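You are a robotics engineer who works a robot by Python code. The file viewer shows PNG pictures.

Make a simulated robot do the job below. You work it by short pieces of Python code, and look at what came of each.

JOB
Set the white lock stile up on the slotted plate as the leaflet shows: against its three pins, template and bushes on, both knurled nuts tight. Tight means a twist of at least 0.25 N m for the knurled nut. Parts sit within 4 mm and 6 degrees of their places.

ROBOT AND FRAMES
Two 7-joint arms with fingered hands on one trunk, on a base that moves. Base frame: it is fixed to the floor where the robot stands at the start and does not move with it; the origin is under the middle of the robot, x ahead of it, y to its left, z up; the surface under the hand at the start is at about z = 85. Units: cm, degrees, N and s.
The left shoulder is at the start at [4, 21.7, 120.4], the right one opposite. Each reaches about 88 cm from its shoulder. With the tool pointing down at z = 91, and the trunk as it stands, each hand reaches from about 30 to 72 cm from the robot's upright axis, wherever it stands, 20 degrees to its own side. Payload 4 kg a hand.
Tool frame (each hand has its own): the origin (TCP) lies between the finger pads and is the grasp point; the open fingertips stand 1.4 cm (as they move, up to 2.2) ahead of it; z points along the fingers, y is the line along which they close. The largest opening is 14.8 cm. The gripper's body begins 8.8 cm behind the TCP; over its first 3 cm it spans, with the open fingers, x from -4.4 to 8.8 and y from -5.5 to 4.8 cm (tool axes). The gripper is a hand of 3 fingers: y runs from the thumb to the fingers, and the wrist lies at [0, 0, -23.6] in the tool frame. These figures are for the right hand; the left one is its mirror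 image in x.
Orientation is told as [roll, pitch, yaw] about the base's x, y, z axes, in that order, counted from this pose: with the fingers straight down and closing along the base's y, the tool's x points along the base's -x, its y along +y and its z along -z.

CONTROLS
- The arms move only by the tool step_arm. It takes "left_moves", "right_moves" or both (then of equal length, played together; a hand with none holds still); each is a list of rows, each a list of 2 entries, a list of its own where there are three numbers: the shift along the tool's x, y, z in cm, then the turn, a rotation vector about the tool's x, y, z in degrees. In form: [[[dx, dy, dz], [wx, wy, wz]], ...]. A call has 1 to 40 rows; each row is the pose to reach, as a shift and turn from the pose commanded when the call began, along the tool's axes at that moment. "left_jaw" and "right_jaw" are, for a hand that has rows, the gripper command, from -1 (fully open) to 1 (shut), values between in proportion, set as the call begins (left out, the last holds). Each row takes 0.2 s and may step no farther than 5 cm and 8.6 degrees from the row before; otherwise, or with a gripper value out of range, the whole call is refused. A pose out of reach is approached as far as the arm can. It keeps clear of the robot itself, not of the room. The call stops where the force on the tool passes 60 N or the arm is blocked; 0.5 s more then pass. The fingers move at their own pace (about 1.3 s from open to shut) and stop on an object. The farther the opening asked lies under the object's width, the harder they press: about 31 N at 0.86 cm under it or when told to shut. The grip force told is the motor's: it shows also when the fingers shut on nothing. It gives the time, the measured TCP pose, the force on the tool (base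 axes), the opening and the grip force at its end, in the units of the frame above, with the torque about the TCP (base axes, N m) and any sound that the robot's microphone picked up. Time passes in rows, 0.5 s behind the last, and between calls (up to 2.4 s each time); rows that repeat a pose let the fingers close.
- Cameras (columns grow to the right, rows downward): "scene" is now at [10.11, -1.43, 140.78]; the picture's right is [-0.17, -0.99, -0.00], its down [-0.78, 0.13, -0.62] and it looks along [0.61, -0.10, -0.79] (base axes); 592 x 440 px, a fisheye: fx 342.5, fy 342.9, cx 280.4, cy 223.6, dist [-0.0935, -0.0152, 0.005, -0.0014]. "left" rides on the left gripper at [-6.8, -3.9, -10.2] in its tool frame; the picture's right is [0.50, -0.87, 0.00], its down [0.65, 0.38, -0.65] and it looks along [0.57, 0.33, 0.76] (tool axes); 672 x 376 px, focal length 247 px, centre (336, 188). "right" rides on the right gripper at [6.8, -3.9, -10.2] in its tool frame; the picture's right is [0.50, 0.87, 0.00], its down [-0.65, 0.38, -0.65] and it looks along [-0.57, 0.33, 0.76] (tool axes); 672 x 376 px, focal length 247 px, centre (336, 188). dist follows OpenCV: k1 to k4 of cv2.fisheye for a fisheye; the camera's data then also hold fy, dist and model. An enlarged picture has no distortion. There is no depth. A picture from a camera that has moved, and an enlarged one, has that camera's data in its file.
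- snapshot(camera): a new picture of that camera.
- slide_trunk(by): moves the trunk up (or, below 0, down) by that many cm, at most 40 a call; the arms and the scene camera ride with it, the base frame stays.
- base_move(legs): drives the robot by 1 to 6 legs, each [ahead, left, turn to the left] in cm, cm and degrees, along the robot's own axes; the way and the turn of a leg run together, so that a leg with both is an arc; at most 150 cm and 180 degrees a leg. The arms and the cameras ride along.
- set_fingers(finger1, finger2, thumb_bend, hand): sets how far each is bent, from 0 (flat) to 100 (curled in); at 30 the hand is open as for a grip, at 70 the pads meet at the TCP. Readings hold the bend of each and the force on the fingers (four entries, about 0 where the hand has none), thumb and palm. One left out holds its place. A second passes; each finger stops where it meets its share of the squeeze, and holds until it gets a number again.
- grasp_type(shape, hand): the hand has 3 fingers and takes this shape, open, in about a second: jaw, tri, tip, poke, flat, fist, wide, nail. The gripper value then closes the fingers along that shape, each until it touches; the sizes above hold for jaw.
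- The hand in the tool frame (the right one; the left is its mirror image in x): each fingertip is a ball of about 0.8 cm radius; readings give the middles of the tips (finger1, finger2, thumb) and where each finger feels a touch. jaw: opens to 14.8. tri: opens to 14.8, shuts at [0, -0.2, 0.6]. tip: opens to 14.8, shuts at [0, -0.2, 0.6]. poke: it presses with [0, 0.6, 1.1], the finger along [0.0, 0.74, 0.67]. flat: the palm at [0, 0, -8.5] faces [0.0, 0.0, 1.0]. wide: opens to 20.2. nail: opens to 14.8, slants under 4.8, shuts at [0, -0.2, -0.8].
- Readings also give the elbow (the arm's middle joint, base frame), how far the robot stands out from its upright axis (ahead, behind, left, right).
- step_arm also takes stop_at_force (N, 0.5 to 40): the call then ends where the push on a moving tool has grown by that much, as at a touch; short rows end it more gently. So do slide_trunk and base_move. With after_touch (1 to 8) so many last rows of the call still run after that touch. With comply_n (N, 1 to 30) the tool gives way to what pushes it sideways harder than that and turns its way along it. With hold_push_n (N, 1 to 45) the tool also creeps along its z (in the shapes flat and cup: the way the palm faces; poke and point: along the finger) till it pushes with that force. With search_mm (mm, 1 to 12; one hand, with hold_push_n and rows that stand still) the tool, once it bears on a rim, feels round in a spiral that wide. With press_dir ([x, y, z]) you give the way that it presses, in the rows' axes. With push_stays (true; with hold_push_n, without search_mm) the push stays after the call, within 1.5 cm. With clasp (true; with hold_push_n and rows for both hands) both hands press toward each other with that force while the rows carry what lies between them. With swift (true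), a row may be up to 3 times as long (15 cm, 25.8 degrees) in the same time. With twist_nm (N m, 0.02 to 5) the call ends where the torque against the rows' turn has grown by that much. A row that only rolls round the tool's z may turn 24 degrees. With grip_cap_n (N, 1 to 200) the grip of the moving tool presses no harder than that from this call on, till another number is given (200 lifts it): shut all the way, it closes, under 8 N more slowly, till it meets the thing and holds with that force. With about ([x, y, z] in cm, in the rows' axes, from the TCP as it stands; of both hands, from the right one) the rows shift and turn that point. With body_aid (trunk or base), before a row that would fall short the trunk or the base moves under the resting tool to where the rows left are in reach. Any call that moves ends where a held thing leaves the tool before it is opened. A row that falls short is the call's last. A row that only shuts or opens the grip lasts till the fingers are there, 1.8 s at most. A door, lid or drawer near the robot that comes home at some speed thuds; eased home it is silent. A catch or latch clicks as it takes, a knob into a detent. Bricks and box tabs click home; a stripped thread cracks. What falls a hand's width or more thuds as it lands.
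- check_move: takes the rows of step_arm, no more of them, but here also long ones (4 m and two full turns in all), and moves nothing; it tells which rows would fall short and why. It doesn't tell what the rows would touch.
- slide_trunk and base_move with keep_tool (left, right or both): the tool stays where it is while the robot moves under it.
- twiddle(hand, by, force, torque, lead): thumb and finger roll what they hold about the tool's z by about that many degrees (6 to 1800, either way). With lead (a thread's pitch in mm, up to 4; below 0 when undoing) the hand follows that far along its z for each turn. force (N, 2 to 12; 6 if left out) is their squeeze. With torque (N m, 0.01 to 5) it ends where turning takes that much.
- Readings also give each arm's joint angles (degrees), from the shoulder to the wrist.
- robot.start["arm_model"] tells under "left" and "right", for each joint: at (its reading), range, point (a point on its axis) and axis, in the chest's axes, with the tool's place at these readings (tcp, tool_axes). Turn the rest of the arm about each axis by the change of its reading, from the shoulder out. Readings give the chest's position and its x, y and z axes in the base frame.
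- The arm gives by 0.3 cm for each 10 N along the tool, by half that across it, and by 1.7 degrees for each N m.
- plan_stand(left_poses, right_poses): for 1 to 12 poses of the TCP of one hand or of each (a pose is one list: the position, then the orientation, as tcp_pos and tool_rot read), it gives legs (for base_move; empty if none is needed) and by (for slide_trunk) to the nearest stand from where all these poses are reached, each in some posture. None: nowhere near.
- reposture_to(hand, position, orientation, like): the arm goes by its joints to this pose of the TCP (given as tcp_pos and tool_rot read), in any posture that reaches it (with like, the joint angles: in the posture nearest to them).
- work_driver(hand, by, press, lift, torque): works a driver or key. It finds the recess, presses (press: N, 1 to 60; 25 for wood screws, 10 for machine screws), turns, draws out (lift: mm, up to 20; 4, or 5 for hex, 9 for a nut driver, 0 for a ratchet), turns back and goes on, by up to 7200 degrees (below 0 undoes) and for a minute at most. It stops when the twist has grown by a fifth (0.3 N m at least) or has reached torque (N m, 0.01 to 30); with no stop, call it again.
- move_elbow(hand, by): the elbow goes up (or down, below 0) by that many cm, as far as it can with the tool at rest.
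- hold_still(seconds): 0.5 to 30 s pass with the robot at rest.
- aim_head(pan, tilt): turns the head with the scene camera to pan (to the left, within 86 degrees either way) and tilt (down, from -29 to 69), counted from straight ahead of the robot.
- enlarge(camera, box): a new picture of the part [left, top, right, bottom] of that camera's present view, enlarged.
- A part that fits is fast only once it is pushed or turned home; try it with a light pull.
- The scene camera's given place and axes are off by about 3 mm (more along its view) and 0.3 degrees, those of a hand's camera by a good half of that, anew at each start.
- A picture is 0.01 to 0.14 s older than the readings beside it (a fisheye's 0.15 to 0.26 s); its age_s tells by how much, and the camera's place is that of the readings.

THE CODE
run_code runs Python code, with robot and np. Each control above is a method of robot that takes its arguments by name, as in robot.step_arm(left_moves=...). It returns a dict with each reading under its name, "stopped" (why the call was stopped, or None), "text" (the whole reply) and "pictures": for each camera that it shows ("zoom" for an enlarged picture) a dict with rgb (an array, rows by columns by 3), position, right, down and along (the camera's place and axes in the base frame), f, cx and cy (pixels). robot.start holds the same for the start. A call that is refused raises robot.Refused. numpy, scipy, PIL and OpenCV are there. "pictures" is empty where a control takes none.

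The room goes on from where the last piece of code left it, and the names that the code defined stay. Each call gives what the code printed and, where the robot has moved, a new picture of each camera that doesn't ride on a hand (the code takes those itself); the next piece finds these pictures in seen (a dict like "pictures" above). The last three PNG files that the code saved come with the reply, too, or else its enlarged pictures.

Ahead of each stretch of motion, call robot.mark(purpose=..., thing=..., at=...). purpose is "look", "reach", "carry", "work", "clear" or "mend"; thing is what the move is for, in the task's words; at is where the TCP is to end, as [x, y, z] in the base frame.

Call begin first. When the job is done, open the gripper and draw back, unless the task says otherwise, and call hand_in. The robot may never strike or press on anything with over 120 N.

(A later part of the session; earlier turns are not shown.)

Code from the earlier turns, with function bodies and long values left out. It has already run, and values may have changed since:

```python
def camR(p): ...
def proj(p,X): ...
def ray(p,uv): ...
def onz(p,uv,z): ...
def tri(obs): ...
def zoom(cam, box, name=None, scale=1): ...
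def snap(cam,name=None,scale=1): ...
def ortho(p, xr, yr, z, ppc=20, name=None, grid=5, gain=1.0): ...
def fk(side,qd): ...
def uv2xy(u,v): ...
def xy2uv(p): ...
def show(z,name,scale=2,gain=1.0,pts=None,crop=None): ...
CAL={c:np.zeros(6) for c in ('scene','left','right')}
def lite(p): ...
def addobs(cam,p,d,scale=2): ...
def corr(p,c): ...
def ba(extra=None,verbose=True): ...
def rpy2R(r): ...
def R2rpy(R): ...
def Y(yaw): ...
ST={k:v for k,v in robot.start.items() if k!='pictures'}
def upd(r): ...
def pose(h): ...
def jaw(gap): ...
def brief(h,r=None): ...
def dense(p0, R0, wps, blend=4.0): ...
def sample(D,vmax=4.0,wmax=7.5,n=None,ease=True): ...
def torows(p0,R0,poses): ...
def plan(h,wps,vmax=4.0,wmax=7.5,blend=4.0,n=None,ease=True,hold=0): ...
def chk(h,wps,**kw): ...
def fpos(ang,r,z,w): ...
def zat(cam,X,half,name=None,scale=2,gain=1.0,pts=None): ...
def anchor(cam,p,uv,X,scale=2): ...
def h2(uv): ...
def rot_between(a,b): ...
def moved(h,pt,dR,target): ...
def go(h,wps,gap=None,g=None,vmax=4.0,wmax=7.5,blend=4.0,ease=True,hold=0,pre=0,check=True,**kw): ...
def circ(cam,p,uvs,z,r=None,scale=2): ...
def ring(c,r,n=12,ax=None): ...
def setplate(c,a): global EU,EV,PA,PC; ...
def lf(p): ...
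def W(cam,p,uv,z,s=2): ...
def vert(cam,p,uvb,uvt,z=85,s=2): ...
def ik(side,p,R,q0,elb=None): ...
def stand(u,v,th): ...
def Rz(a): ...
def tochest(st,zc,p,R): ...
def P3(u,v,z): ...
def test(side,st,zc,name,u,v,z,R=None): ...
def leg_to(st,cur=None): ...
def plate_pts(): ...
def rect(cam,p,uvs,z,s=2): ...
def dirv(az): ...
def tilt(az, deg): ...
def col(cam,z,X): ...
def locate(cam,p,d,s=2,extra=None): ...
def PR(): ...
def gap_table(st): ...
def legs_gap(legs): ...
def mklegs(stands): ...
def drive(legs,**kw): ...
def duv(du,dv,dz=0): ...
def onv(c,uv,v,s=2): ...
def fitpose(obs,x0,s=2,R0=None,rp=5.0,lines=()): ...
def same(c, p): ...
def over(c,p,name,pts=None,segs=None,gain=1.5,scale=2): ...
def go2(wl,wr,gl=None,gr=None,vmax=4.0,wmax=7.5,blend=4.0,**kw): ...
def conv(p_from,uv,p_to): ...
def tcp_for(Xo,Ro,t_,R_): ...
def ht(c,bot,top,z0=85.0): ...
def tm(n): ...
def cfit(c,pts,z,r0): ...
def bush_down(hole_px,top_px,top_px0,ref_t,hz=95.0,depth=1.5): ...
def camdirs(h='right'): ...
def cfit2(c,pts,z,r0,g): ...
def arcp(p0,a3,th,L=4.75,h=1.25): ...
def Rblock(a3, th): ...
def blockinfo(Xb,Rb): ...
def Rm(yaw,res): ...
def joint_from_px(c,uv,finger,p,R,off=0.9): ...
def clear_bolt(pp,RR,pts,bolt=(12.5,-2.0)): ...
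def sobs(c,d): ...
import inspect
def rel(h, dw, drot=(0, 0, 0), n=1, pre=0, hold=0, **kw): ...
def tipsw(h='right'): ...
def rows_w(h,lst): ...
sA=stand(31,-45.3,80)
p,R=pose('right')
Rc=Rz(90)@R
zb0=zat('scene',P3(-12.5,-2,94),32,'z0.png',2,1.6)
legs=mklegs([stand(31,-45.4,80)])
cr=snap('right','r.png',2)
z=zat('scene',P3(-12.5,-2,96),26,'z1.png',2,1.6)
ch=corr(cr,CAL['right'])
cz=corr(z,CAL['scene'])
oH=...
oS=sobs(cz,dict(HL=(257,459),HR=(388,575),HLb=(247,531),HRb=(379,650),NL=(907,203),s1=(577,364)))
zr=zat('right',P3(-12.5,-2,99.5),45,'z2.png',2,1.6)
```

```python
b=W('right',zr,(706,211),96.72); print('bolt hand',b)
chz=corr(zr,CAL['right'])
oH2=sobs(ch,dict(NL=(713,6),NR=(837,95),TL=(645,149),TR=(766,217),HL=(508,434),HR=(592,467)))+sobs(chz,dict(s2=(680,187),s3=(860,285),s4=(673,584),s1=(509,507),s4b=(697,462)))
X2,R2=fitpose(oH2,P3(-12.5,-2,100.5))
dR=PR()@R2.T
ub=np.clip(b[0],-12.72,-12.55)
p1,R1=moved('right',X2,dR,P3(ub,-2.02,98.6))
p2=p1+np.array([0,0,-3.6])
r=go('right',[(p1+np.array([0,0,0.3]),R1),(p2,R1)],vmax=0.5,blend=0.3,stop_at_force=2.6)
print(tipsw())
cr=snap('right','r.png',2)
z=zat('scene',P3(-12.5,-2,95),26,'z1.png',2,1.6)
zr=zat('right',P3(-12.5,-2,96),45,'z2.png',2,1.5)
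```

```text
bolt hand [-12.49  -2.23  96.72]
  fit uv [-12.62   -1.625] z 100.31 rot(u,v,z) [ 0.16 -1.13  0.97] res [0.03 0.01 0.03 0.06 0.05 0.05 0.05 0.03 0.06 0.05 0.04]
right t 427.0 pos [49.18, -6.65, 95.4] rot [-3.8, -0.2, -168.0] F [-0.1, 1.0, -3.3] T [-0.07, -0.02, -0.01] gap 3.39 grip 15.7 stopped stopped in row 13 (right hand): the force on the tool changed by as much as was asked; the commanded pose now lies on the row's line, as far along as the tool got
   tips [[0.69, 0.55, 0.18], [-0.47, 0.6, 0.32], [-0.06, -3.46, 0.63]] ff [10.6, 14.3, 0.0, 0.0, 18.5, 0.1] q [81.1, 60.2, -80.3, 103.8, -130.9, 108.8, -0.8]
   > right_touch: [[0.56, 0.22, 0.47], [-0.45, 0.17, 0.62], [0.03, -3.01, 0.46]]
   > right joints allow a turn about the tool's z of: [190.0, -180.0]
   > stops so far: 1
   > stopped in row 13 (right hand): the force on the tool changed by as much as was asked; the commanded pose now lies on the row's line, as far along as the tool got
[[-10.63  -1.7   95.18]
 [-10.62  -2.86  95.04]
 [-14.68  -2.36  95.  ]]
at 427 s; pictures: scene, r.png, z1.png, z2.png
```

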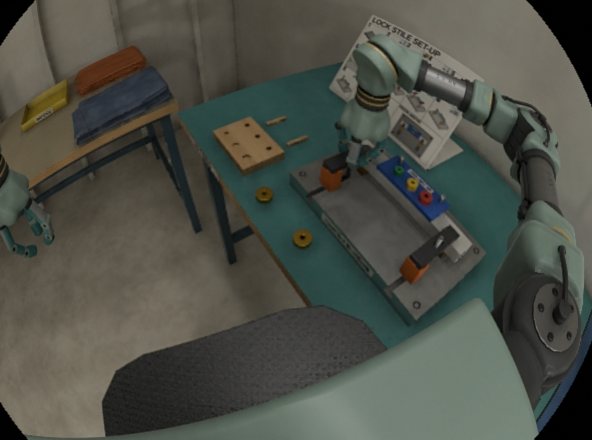

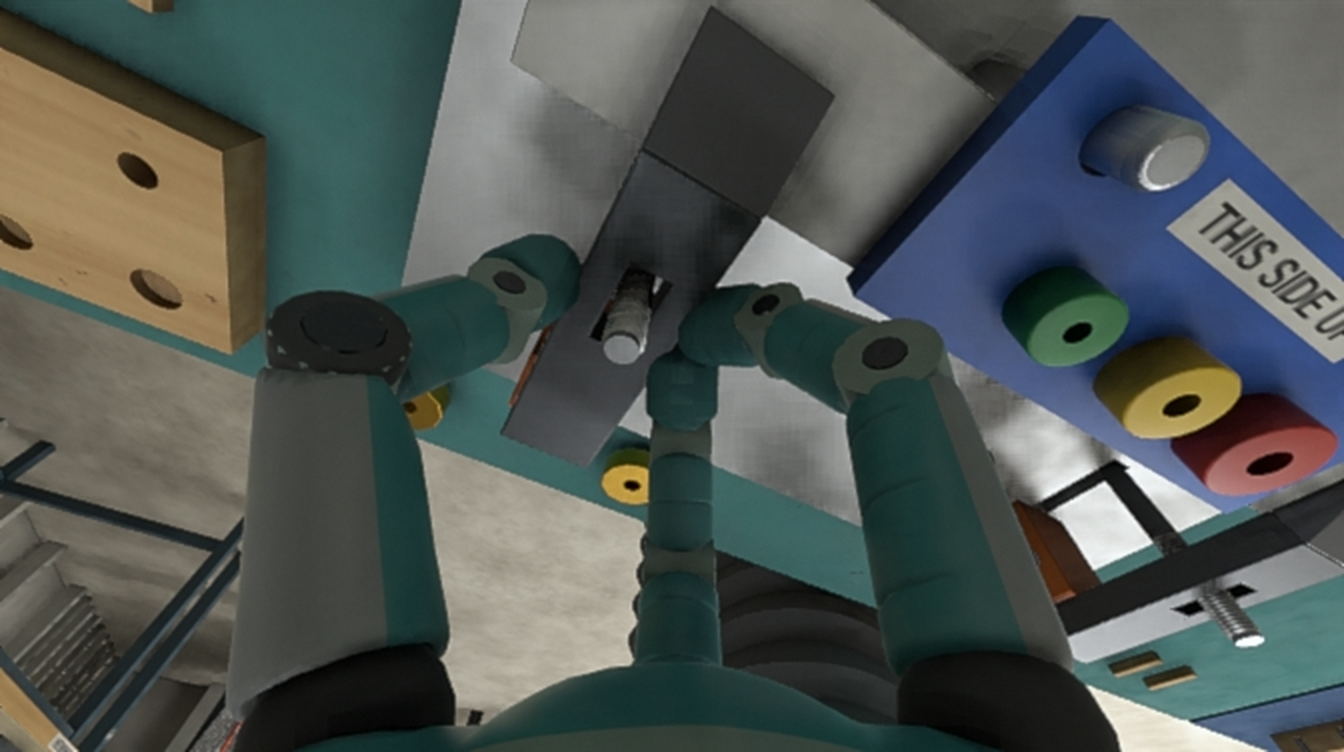

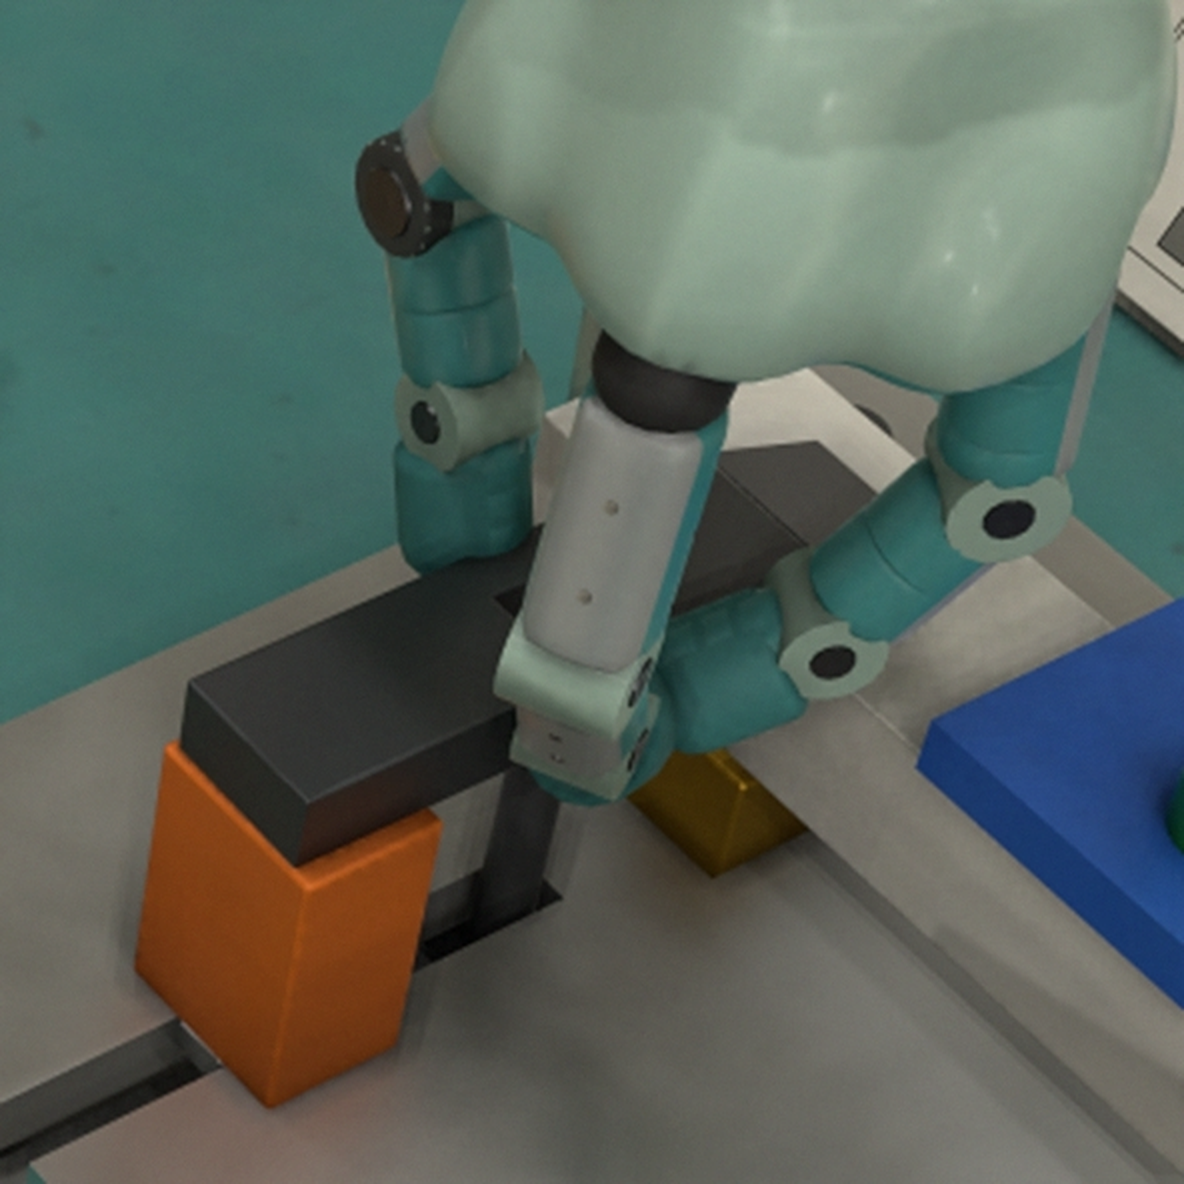

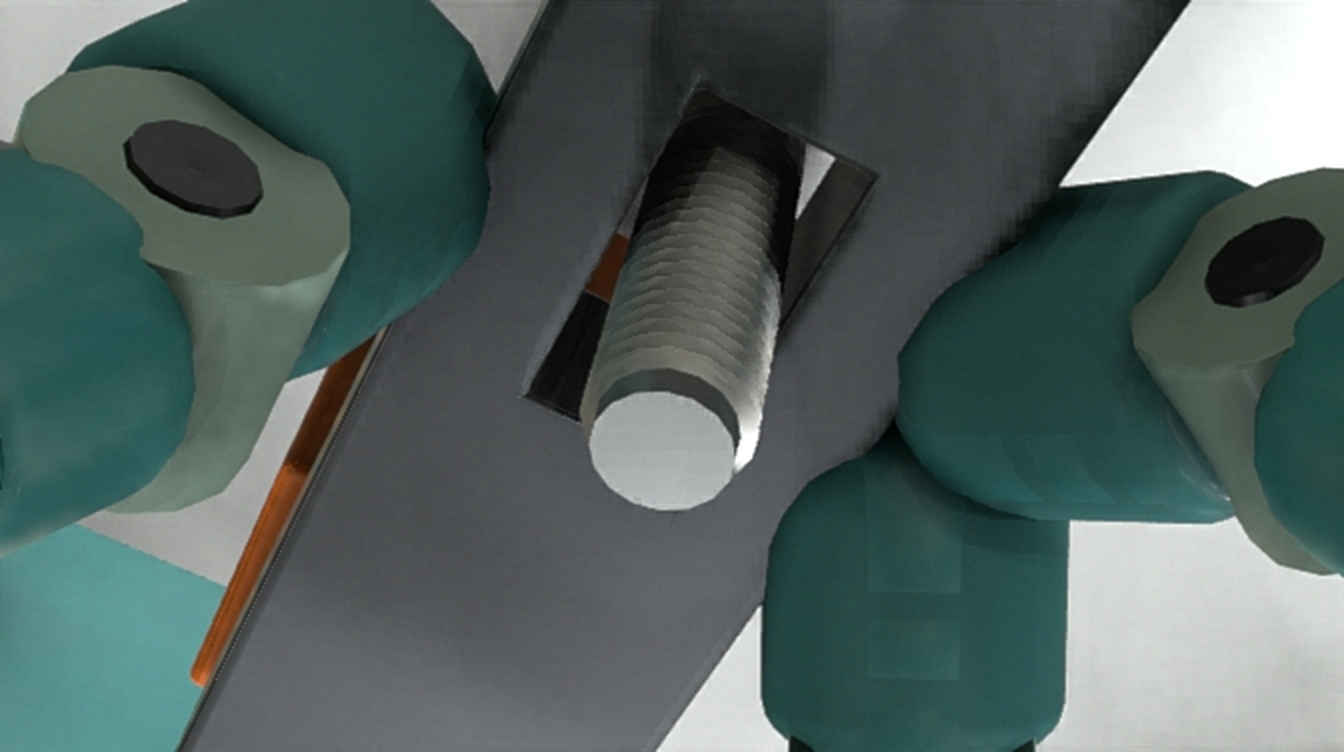

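```python
r=rel('right',(0,0,-0.2),n=1)
robot.mark(purpose='clear',thing='second strap',at=[round(float(x),1) for x in P3(-11.5,-2.2,103)])
lst=[((0,0,0),(0,0,0)),((-0.2,0,0.1),(0,0,0)),((-0.45,0,0.45),(0,0,0)),((-0.5,0,1.2),(0,0,0)),((-0.5,0,2.6),(0,0,0)),((-0.4,0,4.6),(0,-0.5,0)),((-0.1,0.1,6.6),(0,-1.5,0)),((0.3,0.3,7.8),(0,-2.5,0))]
r=upd(robot.step_arm(right_moves=rows_w('right',lst),right_jaw=jaw(5.1))); brief('right',r)
cr=snap('right','r.png',2)
z=zat('scene',P3(-12.5,-2,95),26,'z1.png',2,1.6)
```

```text
right t 427.6 pos [49.17, -6.7, 95.4] rot [-4.0, -0.2, -168.0] F [-0.7, -0.5, 1.5] T [-0.06, -0.01, -0.04] gap 3.35 grip 16.0 stopped None
   tips [[0.75, 0.69, 0.31], [-0.47, 0.6, 0.32], [-0.06, -3.46, 0.63]] ff [10.9, 14.7, 0.0, 0.1, 18.7, 0.0] q [81.0, 60.2, -80.2, 103.8, -131.0, 108.7, -0.7]
   > right_touch: [[0.63, 0.16, 0.51], [-0.39, 0.08, 0.62], [0.03, -2.97, 0.51]]
   > right joints allow a turn about the tool's z of: [190.0, -180.0]
   > stops so far: 1
   uv [-11.139  -2.401]
right t 432.1 pos [49.53, -7.07, 103.0] rot [-1.6, -0.4, -168.1] F [-0.1, 0.4, -0.3] T [0.02, -0.02, 0.05] gap 5.14 grip 0.1 stopped None
   tips [[2.92, 1.58, 0.6], [-2.93, 1.7, 0.62], [0.03, -3.28, 0.53]] ff [0.0, 0.1, 0.1, 0.0, 0.0, 0.1] q [92.7, 59.2, -82.3, 101.0, -128.9, 121.1, -8.3]
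   > right joints allow a turn about the tool's z of: [200.0, -170.0]
   > stops so far: 1
at 432 s; pictures: scene, r.png, z1.png
```

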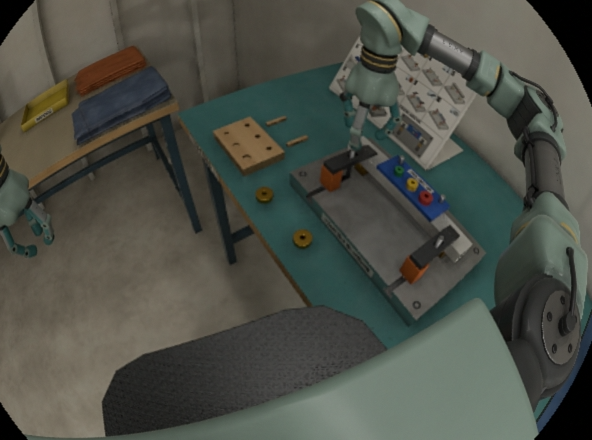

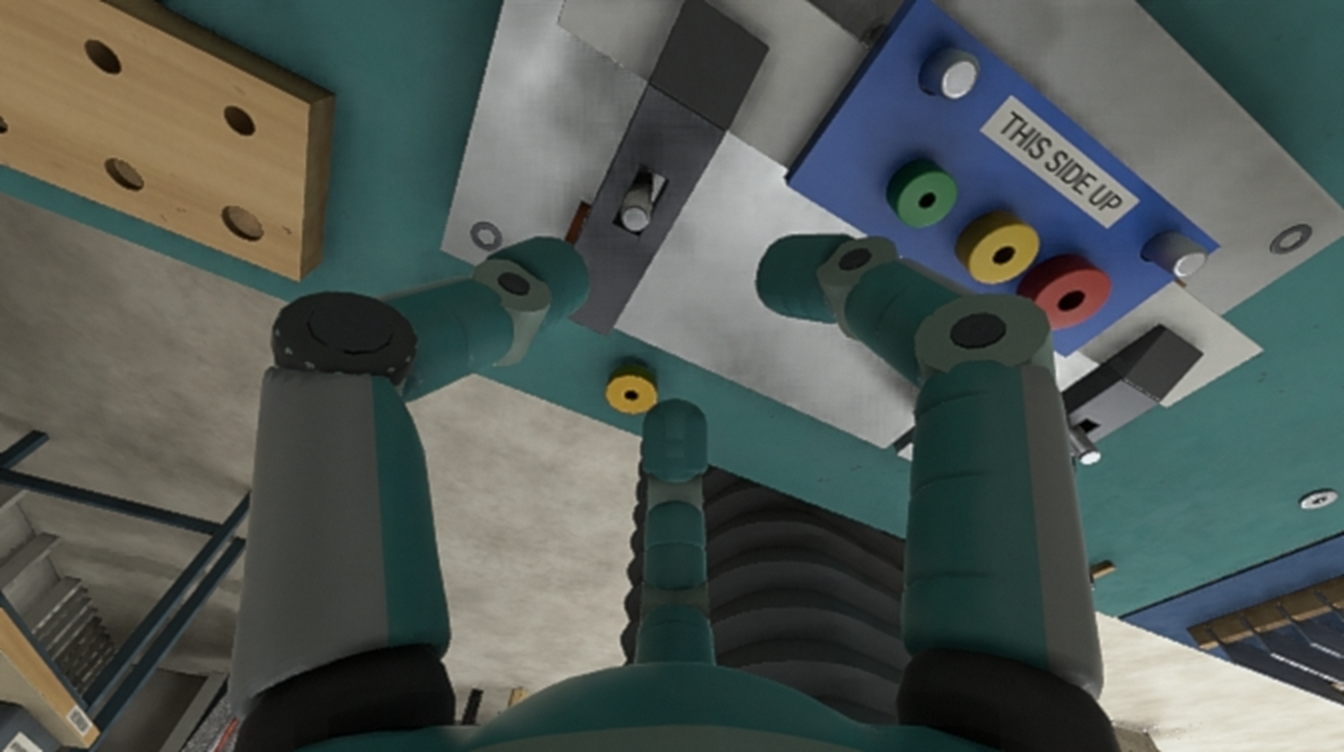

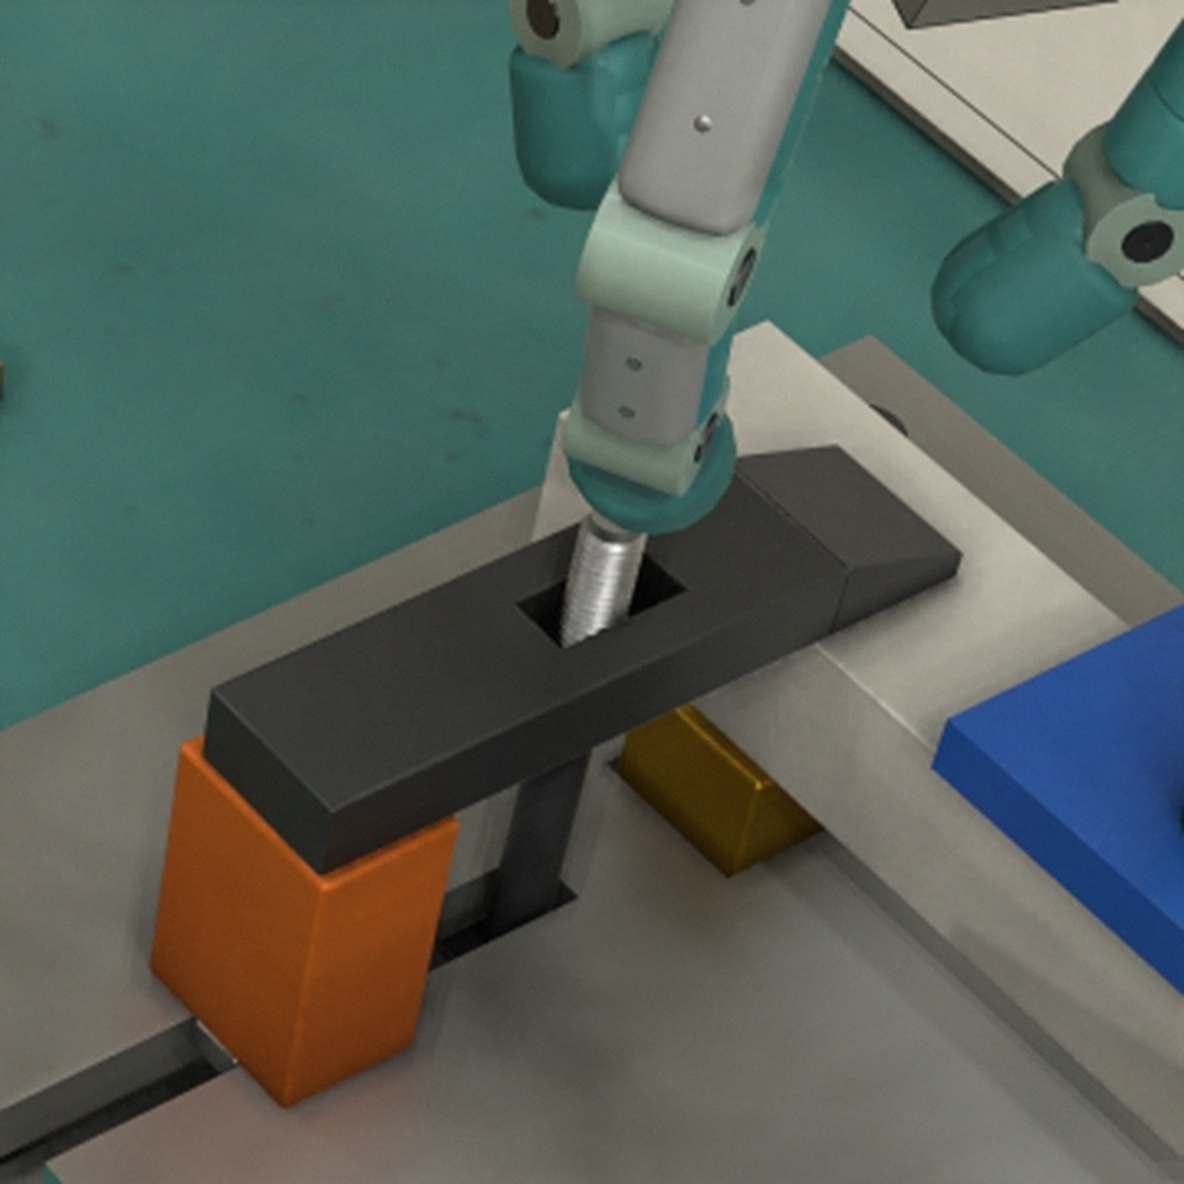

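```python
for n,q in dict(HL=(214,691),HR=(334,812),TR=(848,569),s1=(515,603),s3=(688,588)).items(): print(n,W('scene',z,q,95.4))
robot.mark(purpose='reach',thing='washer',at=[round(float(x),1) for x in P3(29.8,37.6,85.8)])
r=upd(robot.grasp_type(shape='nail',hand='right')); brief('right',r)
print(r['text'])
cr=snap('right','r.png',2)
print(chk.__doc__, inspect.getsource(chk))
```

```text
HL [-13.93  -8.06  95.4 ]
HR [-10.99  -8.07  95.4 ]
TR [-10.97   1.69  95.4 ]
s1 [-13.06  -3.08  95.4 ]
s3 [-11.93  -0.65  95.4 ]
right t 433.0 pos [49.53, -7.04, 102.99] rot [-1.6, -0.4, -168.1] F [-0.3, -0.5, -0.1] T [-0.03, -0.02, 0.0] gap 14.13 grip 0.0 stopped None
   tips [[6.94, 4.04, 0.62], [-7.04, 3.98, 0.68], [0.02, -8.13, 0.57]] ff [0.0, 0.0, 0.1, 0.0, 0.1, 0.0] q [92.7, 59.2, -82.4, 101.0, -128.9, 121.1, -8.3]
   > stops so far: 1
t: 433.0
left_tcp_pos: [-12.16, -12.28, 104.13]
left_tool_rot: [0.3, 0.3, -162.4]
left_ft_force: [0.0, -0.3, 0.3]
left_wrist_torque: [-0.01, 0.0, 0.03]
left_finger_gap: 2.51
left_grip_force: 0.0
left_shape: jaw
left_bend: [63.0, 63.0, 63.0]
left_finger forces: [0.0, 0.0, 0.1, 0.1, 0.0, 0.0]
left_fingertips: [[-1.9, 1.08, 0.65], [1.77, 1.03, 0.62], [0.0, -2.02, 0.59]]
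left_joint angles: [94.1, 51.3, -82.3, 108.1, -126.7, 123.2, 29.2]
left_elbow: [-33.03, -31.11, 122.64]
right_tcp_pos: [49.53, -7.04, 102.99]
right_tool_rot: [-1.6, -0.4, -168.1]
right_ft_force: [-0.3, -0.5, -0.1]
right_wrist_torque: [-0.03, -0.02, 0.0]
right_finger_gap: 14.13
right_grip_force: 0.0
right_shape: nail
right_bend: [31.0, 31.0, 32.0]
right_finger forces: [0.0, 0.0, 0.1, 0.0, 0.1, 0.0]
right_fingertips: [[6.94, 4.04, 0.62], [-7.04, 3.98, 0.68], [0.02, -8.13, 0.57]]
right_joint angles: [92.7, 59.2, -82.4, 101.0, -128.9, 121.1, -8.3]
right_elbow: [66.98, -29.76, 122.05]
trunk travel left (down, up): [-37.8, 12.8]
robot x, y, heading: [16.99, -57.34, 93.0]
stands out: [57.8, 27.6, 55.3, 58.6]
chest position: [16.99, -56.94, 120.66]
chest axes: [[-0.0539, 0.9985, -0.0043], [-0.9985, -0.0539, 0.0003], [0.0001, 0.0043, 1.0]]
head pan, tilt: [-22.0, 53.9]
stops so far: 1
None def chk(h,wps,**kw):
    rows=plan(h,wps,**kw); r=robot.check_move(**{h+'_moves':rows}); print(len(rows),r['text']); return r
at 433 s; pictures: scene, r.png
```

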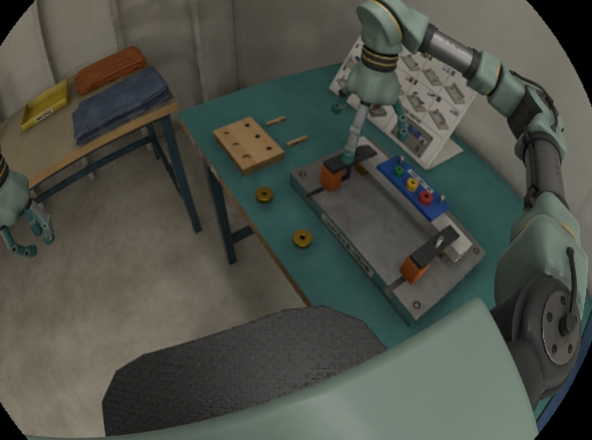

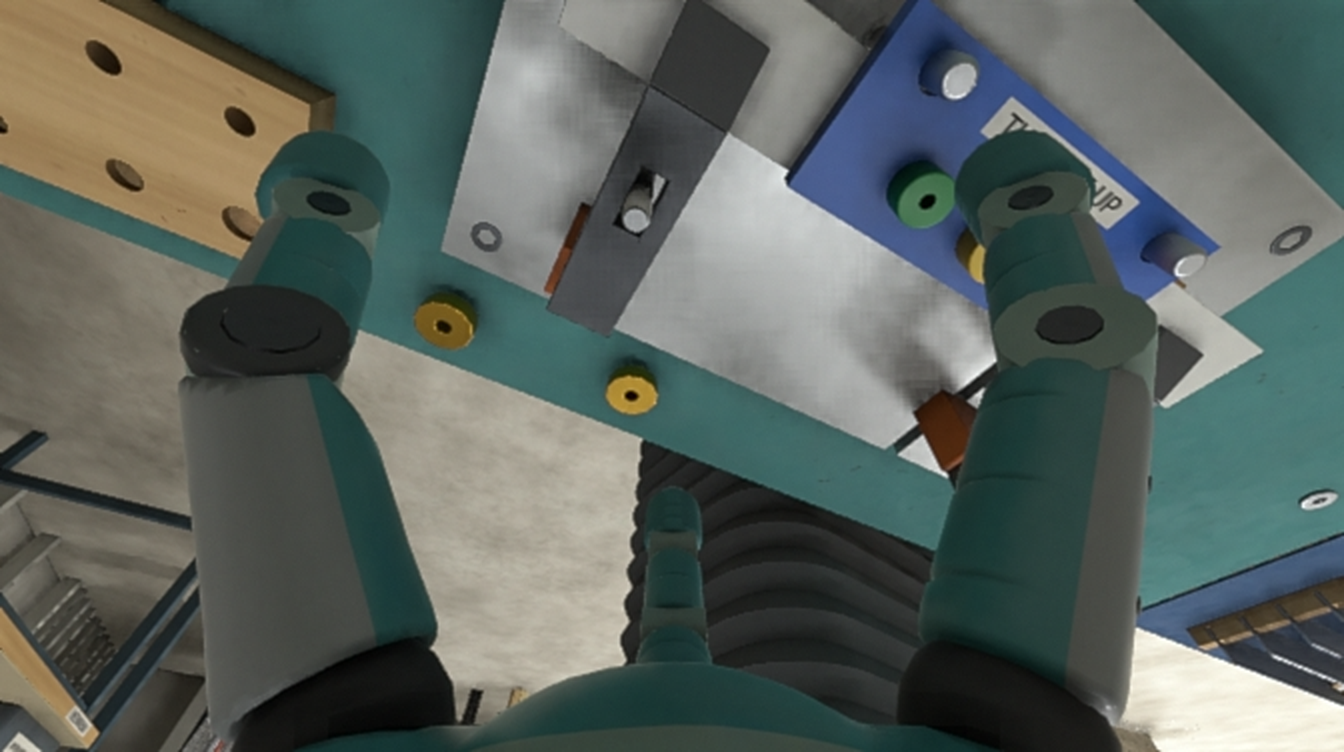

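```python
RW_=Y(43.3)
wps=[(P3(8,9,104),Y(140)),(P3(22,25,101),Y(80)),(P3(29.5,36.0,94),RW_),(P3(29.7,36.6,90.5),RW_)]
r=chk('right',wps+[(P3(29.8,37.6,85.5),RW_)],vmax=3.6,wmax=8.0)
if 'fall short' not in r['text']:
    r=go('right',wps,gap=3.6,vmax=3.6,wmax=8.0)
cr=snap('right','r.png',2); print(ST['right_elbow'],xy2uv(ST['right_elbow']))
```

```text
23 every row is in reach
right fingertips at the last pose, as now bent (base frame): [[89.8, -39.1, 85.2], [100.0, -29.5, 85.3], [103.3, -43.2, 85.3]]
right t 438.1 pos [96.87, -37.53, 90.74] rot [-0.1, 0.0, 43.4] F [0.8, 0.5, -0.5] T [0.01, -0.02, 0.03] gap 3.56 grip 0.0 stopped None
   tips [[2.19, 1.32, -0.87], [-2.23, 1.26, -0.81], [0.0, -2.6, -0.87]] ff [0.1, 0.0, 0.0, 0.0, 0.0, 0.0] q [103.3, 102.1, -110.8, 53.5, -117.9, 98.6, 61.1]
   > right joints allow a turn about the tool's z of: [120.0, -230.0]
   > stops so far: 1
[75.15, -54.94, 118.6] [41.786 11.776]
at 438 s; pictures: scene, r.png
```

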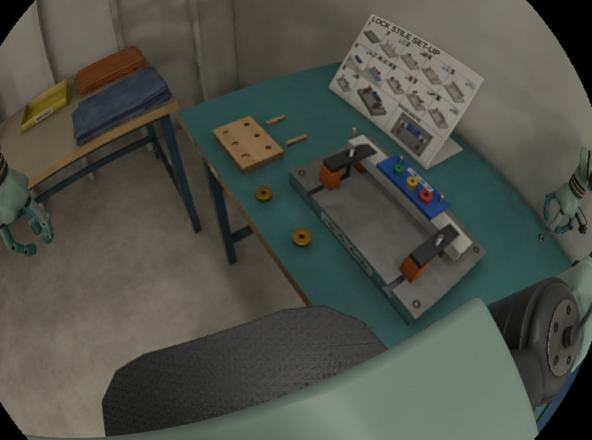

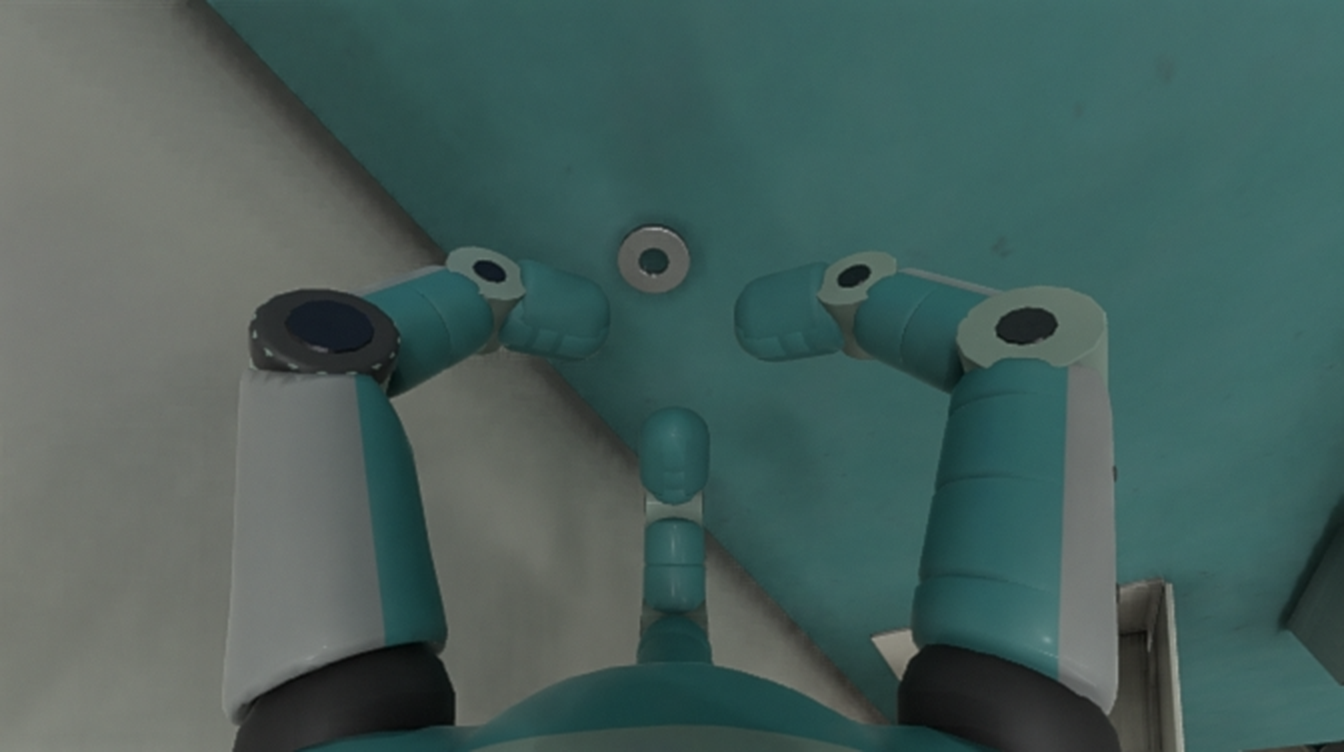

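```python
zr=zoom('right',[283,100,389,159],'z2.png',2)
for zz in (85.1,85.3): print(W('right',cr,(654,260),zz))
print('wall',W('right',cr,(210,0),85),W('right',cr,(450,255),85),W('right',cr,(880,705),85))
zs=zat('scene',P3(29.8,37.6,88),24,'z1.png',2,1.8)
```

```text
[29.68 37.6  85.1 ]
[29.77 37.54 85.3 ]
wall [41.72 43.79 85.  ] [33.41 43.81 85.  ] [-23.38  43.43  85.  ]
at 438 s; pictures: z2.png, z1.png
```

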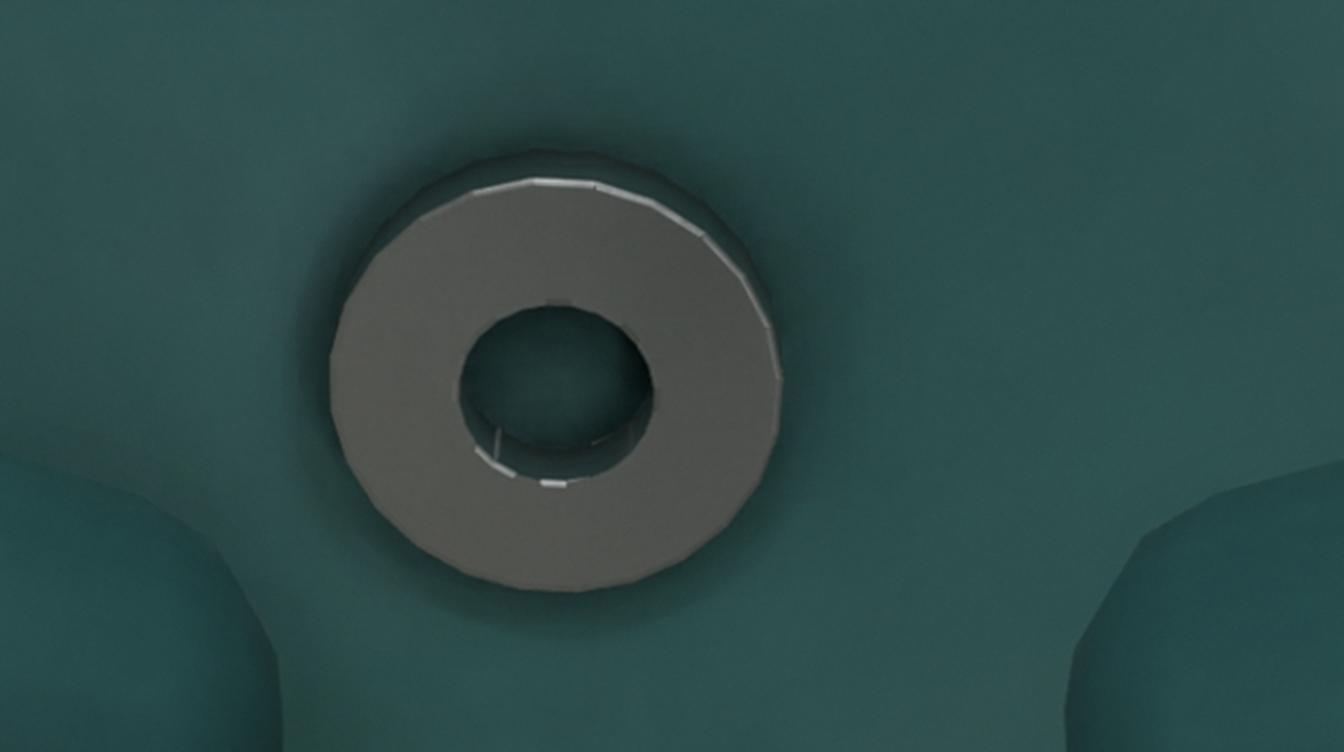

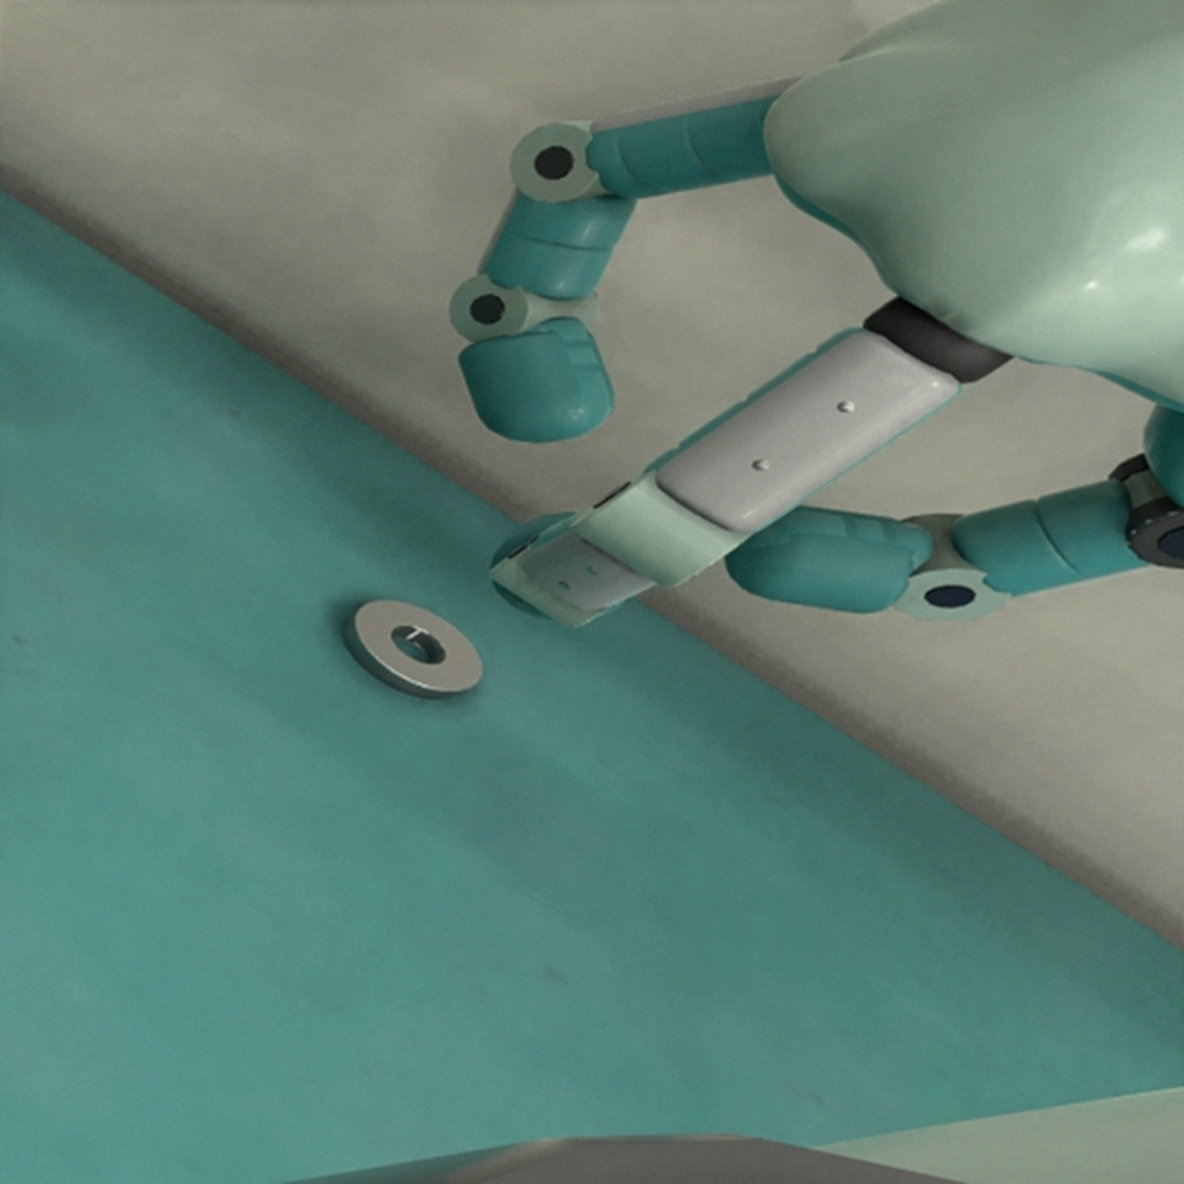

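```python
wc=W('right',zr,(556,393),85.25); print(wc, xy2uv(ST['right_tcp_pos']))
r=go('right',[(P3(wc[0],wc[1],88),RW_),(P3(wc[0],wc[1],85.65),RW_)],vmax=0.9,blend=1.0,stop_at_force=2.5)
print(tipsw())
cr=snap('right','r.png',2)
zr=zoom('right',[283,135,389,194],'z2.png',2)
zs=zat('scene',P3(29.8,37.6,86),14,'z1.png',2,1.8)
```

```text
[29.69 37.6  85.25] [29.843 36.921]
right t 440.9 pos [97.24, -37.12, 85.72] rot [-0.1, 0.0, 43.4] F [-0.1, -0.1, -0.2] T [0.05, 0.01, -0.03] gap 3.56 grip 0.1 stopped None
   tips [[2.19, 1.32, -0.87], [-2.23, 1.26, -0.81], [0.0, -2.6, -0.87]] ff [0.0, 0.0, 0.1, 0.0, 0.1, 0.0] q [106.9, 97.5, -131.1, 46.4, -98.7, 84.2, 62.4]
   > right joints allow a turn about the tool's z of: [110.0, -230.0]
   > stops so far: 1
[[29.48 34.82 86.59]
 [27.32 38.67 86.53]
 [31.78 38.68 86.59]]
at 441 s; pictures: scene, r.png, z2.png, z1.png
```

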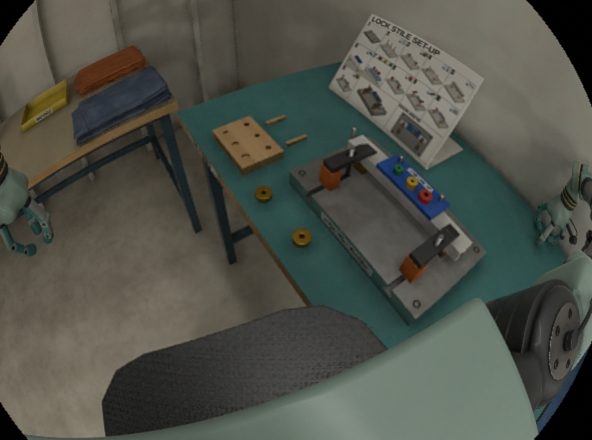

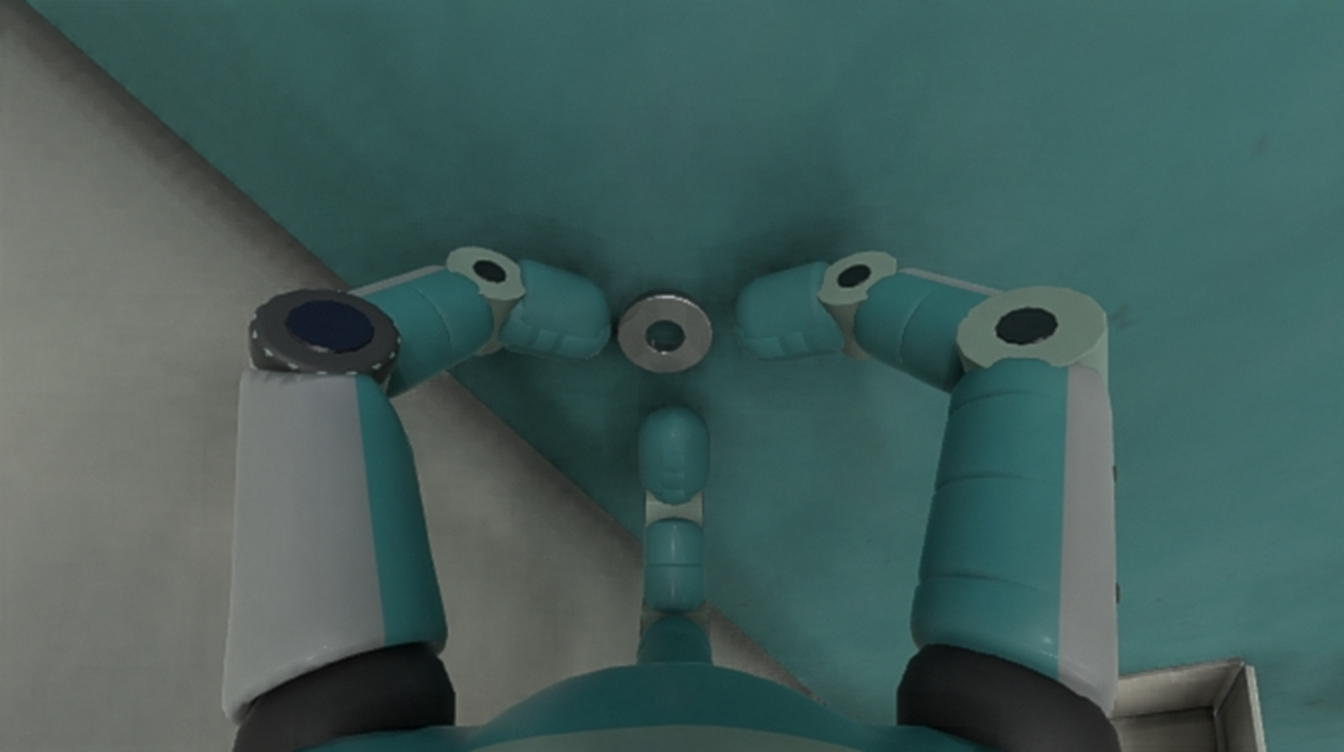

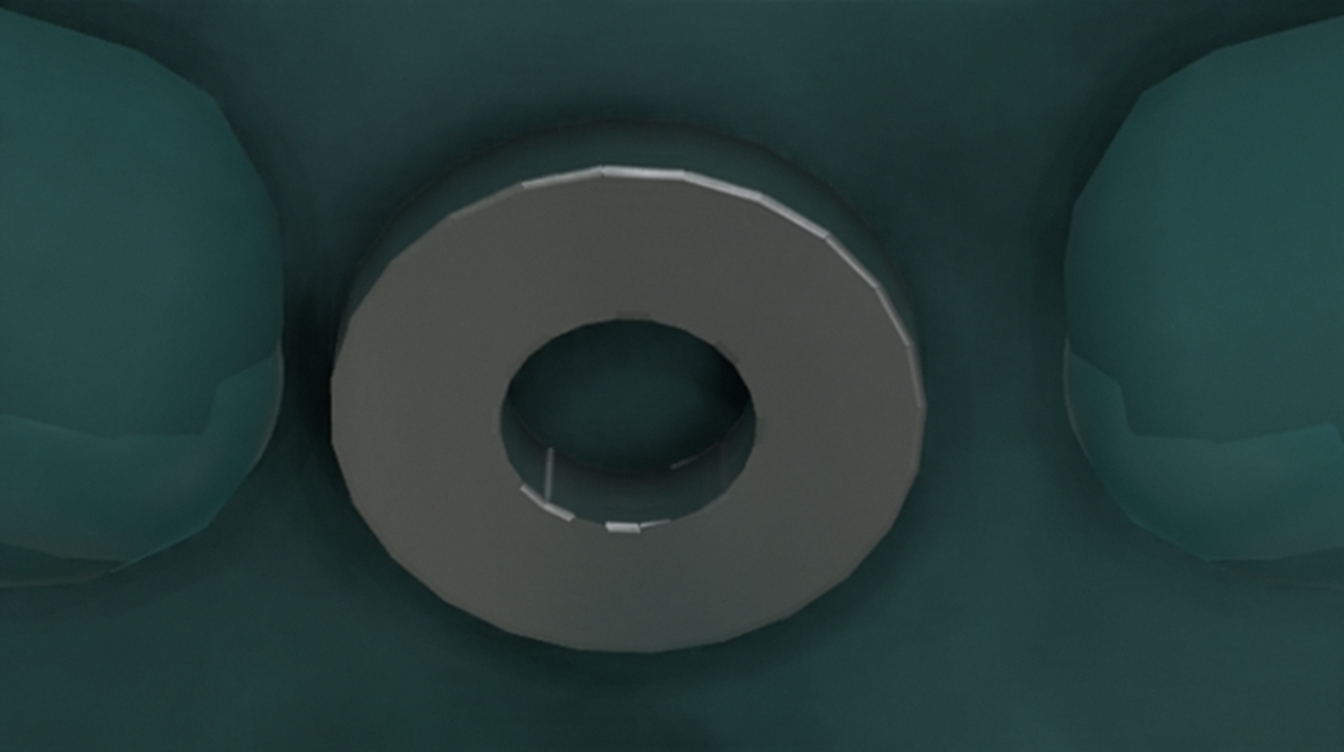

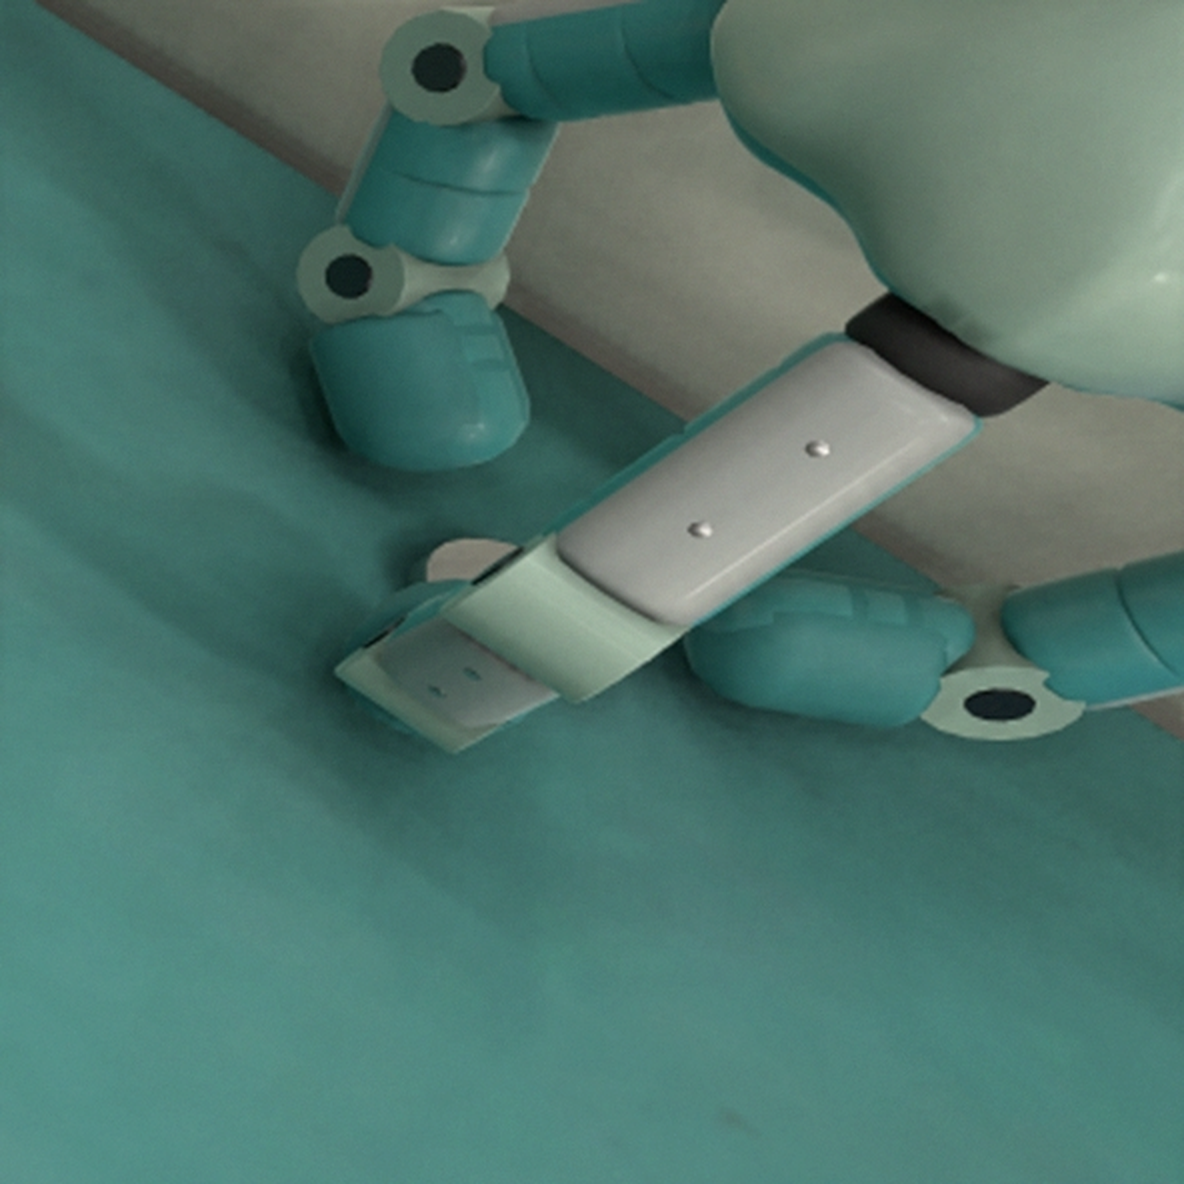

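```python
p,R=pose('right')
Xw=onz(corr(zr,CAL['right']),h2((628,421)),85.25); t=R.T@(Xw-p); print(t.round(2))
row=[[float(t[0]),float(t[1]),0.25],[0,0,0]]
r=upd(robot.step_arm(right_moves=[[[float(t[0]),float(t[1]),0.1],[0,0,0]],row])); brief('right',r)
r=upd(robot.step_arm(right_moves=[[[0,0,0],[0,0,0]]]*5,hold_push_n=3)); brief('right',r); print(tipsw())
zr=zoom('right',[283,135,389,194],'z2.png',2)
```

```text
[-0.11 -0.3   0.47]
right t 441.9 pos [97.67, -37.16, 85.61] rot [-0.1, 0.0, 43.4] F [0.1, -0.4, 0.2] T [0.02, 0.01, -0.01] gap 3.56 grip 0.1 stopped None
   tips [[2.19, 1.32, -0.87], [-2.23, 1.26, -0.81], [0.0, -2.6, -0.87]] ff [0.0, 0.0, 0.0, 0.1, 0.0, 0.1] q [99.9, 95.9, -129.7, 44.7, -91.9, 81.3, 61.5]
   > right joints allow a turn about the tool's z of: [110.0, -230.0]
   > stops so far: 1
right t 443.3 pos [97.51, -37.21, 85.0] rot [-0.1, 0.0, 43.4] F [1.4, 0.1, -0.8] T [0.01, 0.0, 0.01] gap 3.56 grip 0.0 stopped None
   tips [[2.19, 1.32, -0.87], [-2.23, 1.26, -0.81], [0.0, -2.6, -0.87]] ff [0.1, 0.0, 0.0, 0.1, 0.0, 0.0] q [99.8, 95.2, -131.9, 43.8, -89.0, 79.9, 61.1]
   > right_mean force: [-0.27, 0.03, -0.05]
   > right joints allow a turn about the tool's z of: [110.0, -230.0]
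   > stops so far: 1
[[29.63 35.06 85.87]
 [27.47 38.91 85.81]
 [31.93 38.92 85.87]]
at 443 s; pictures: scene, z2.png
```

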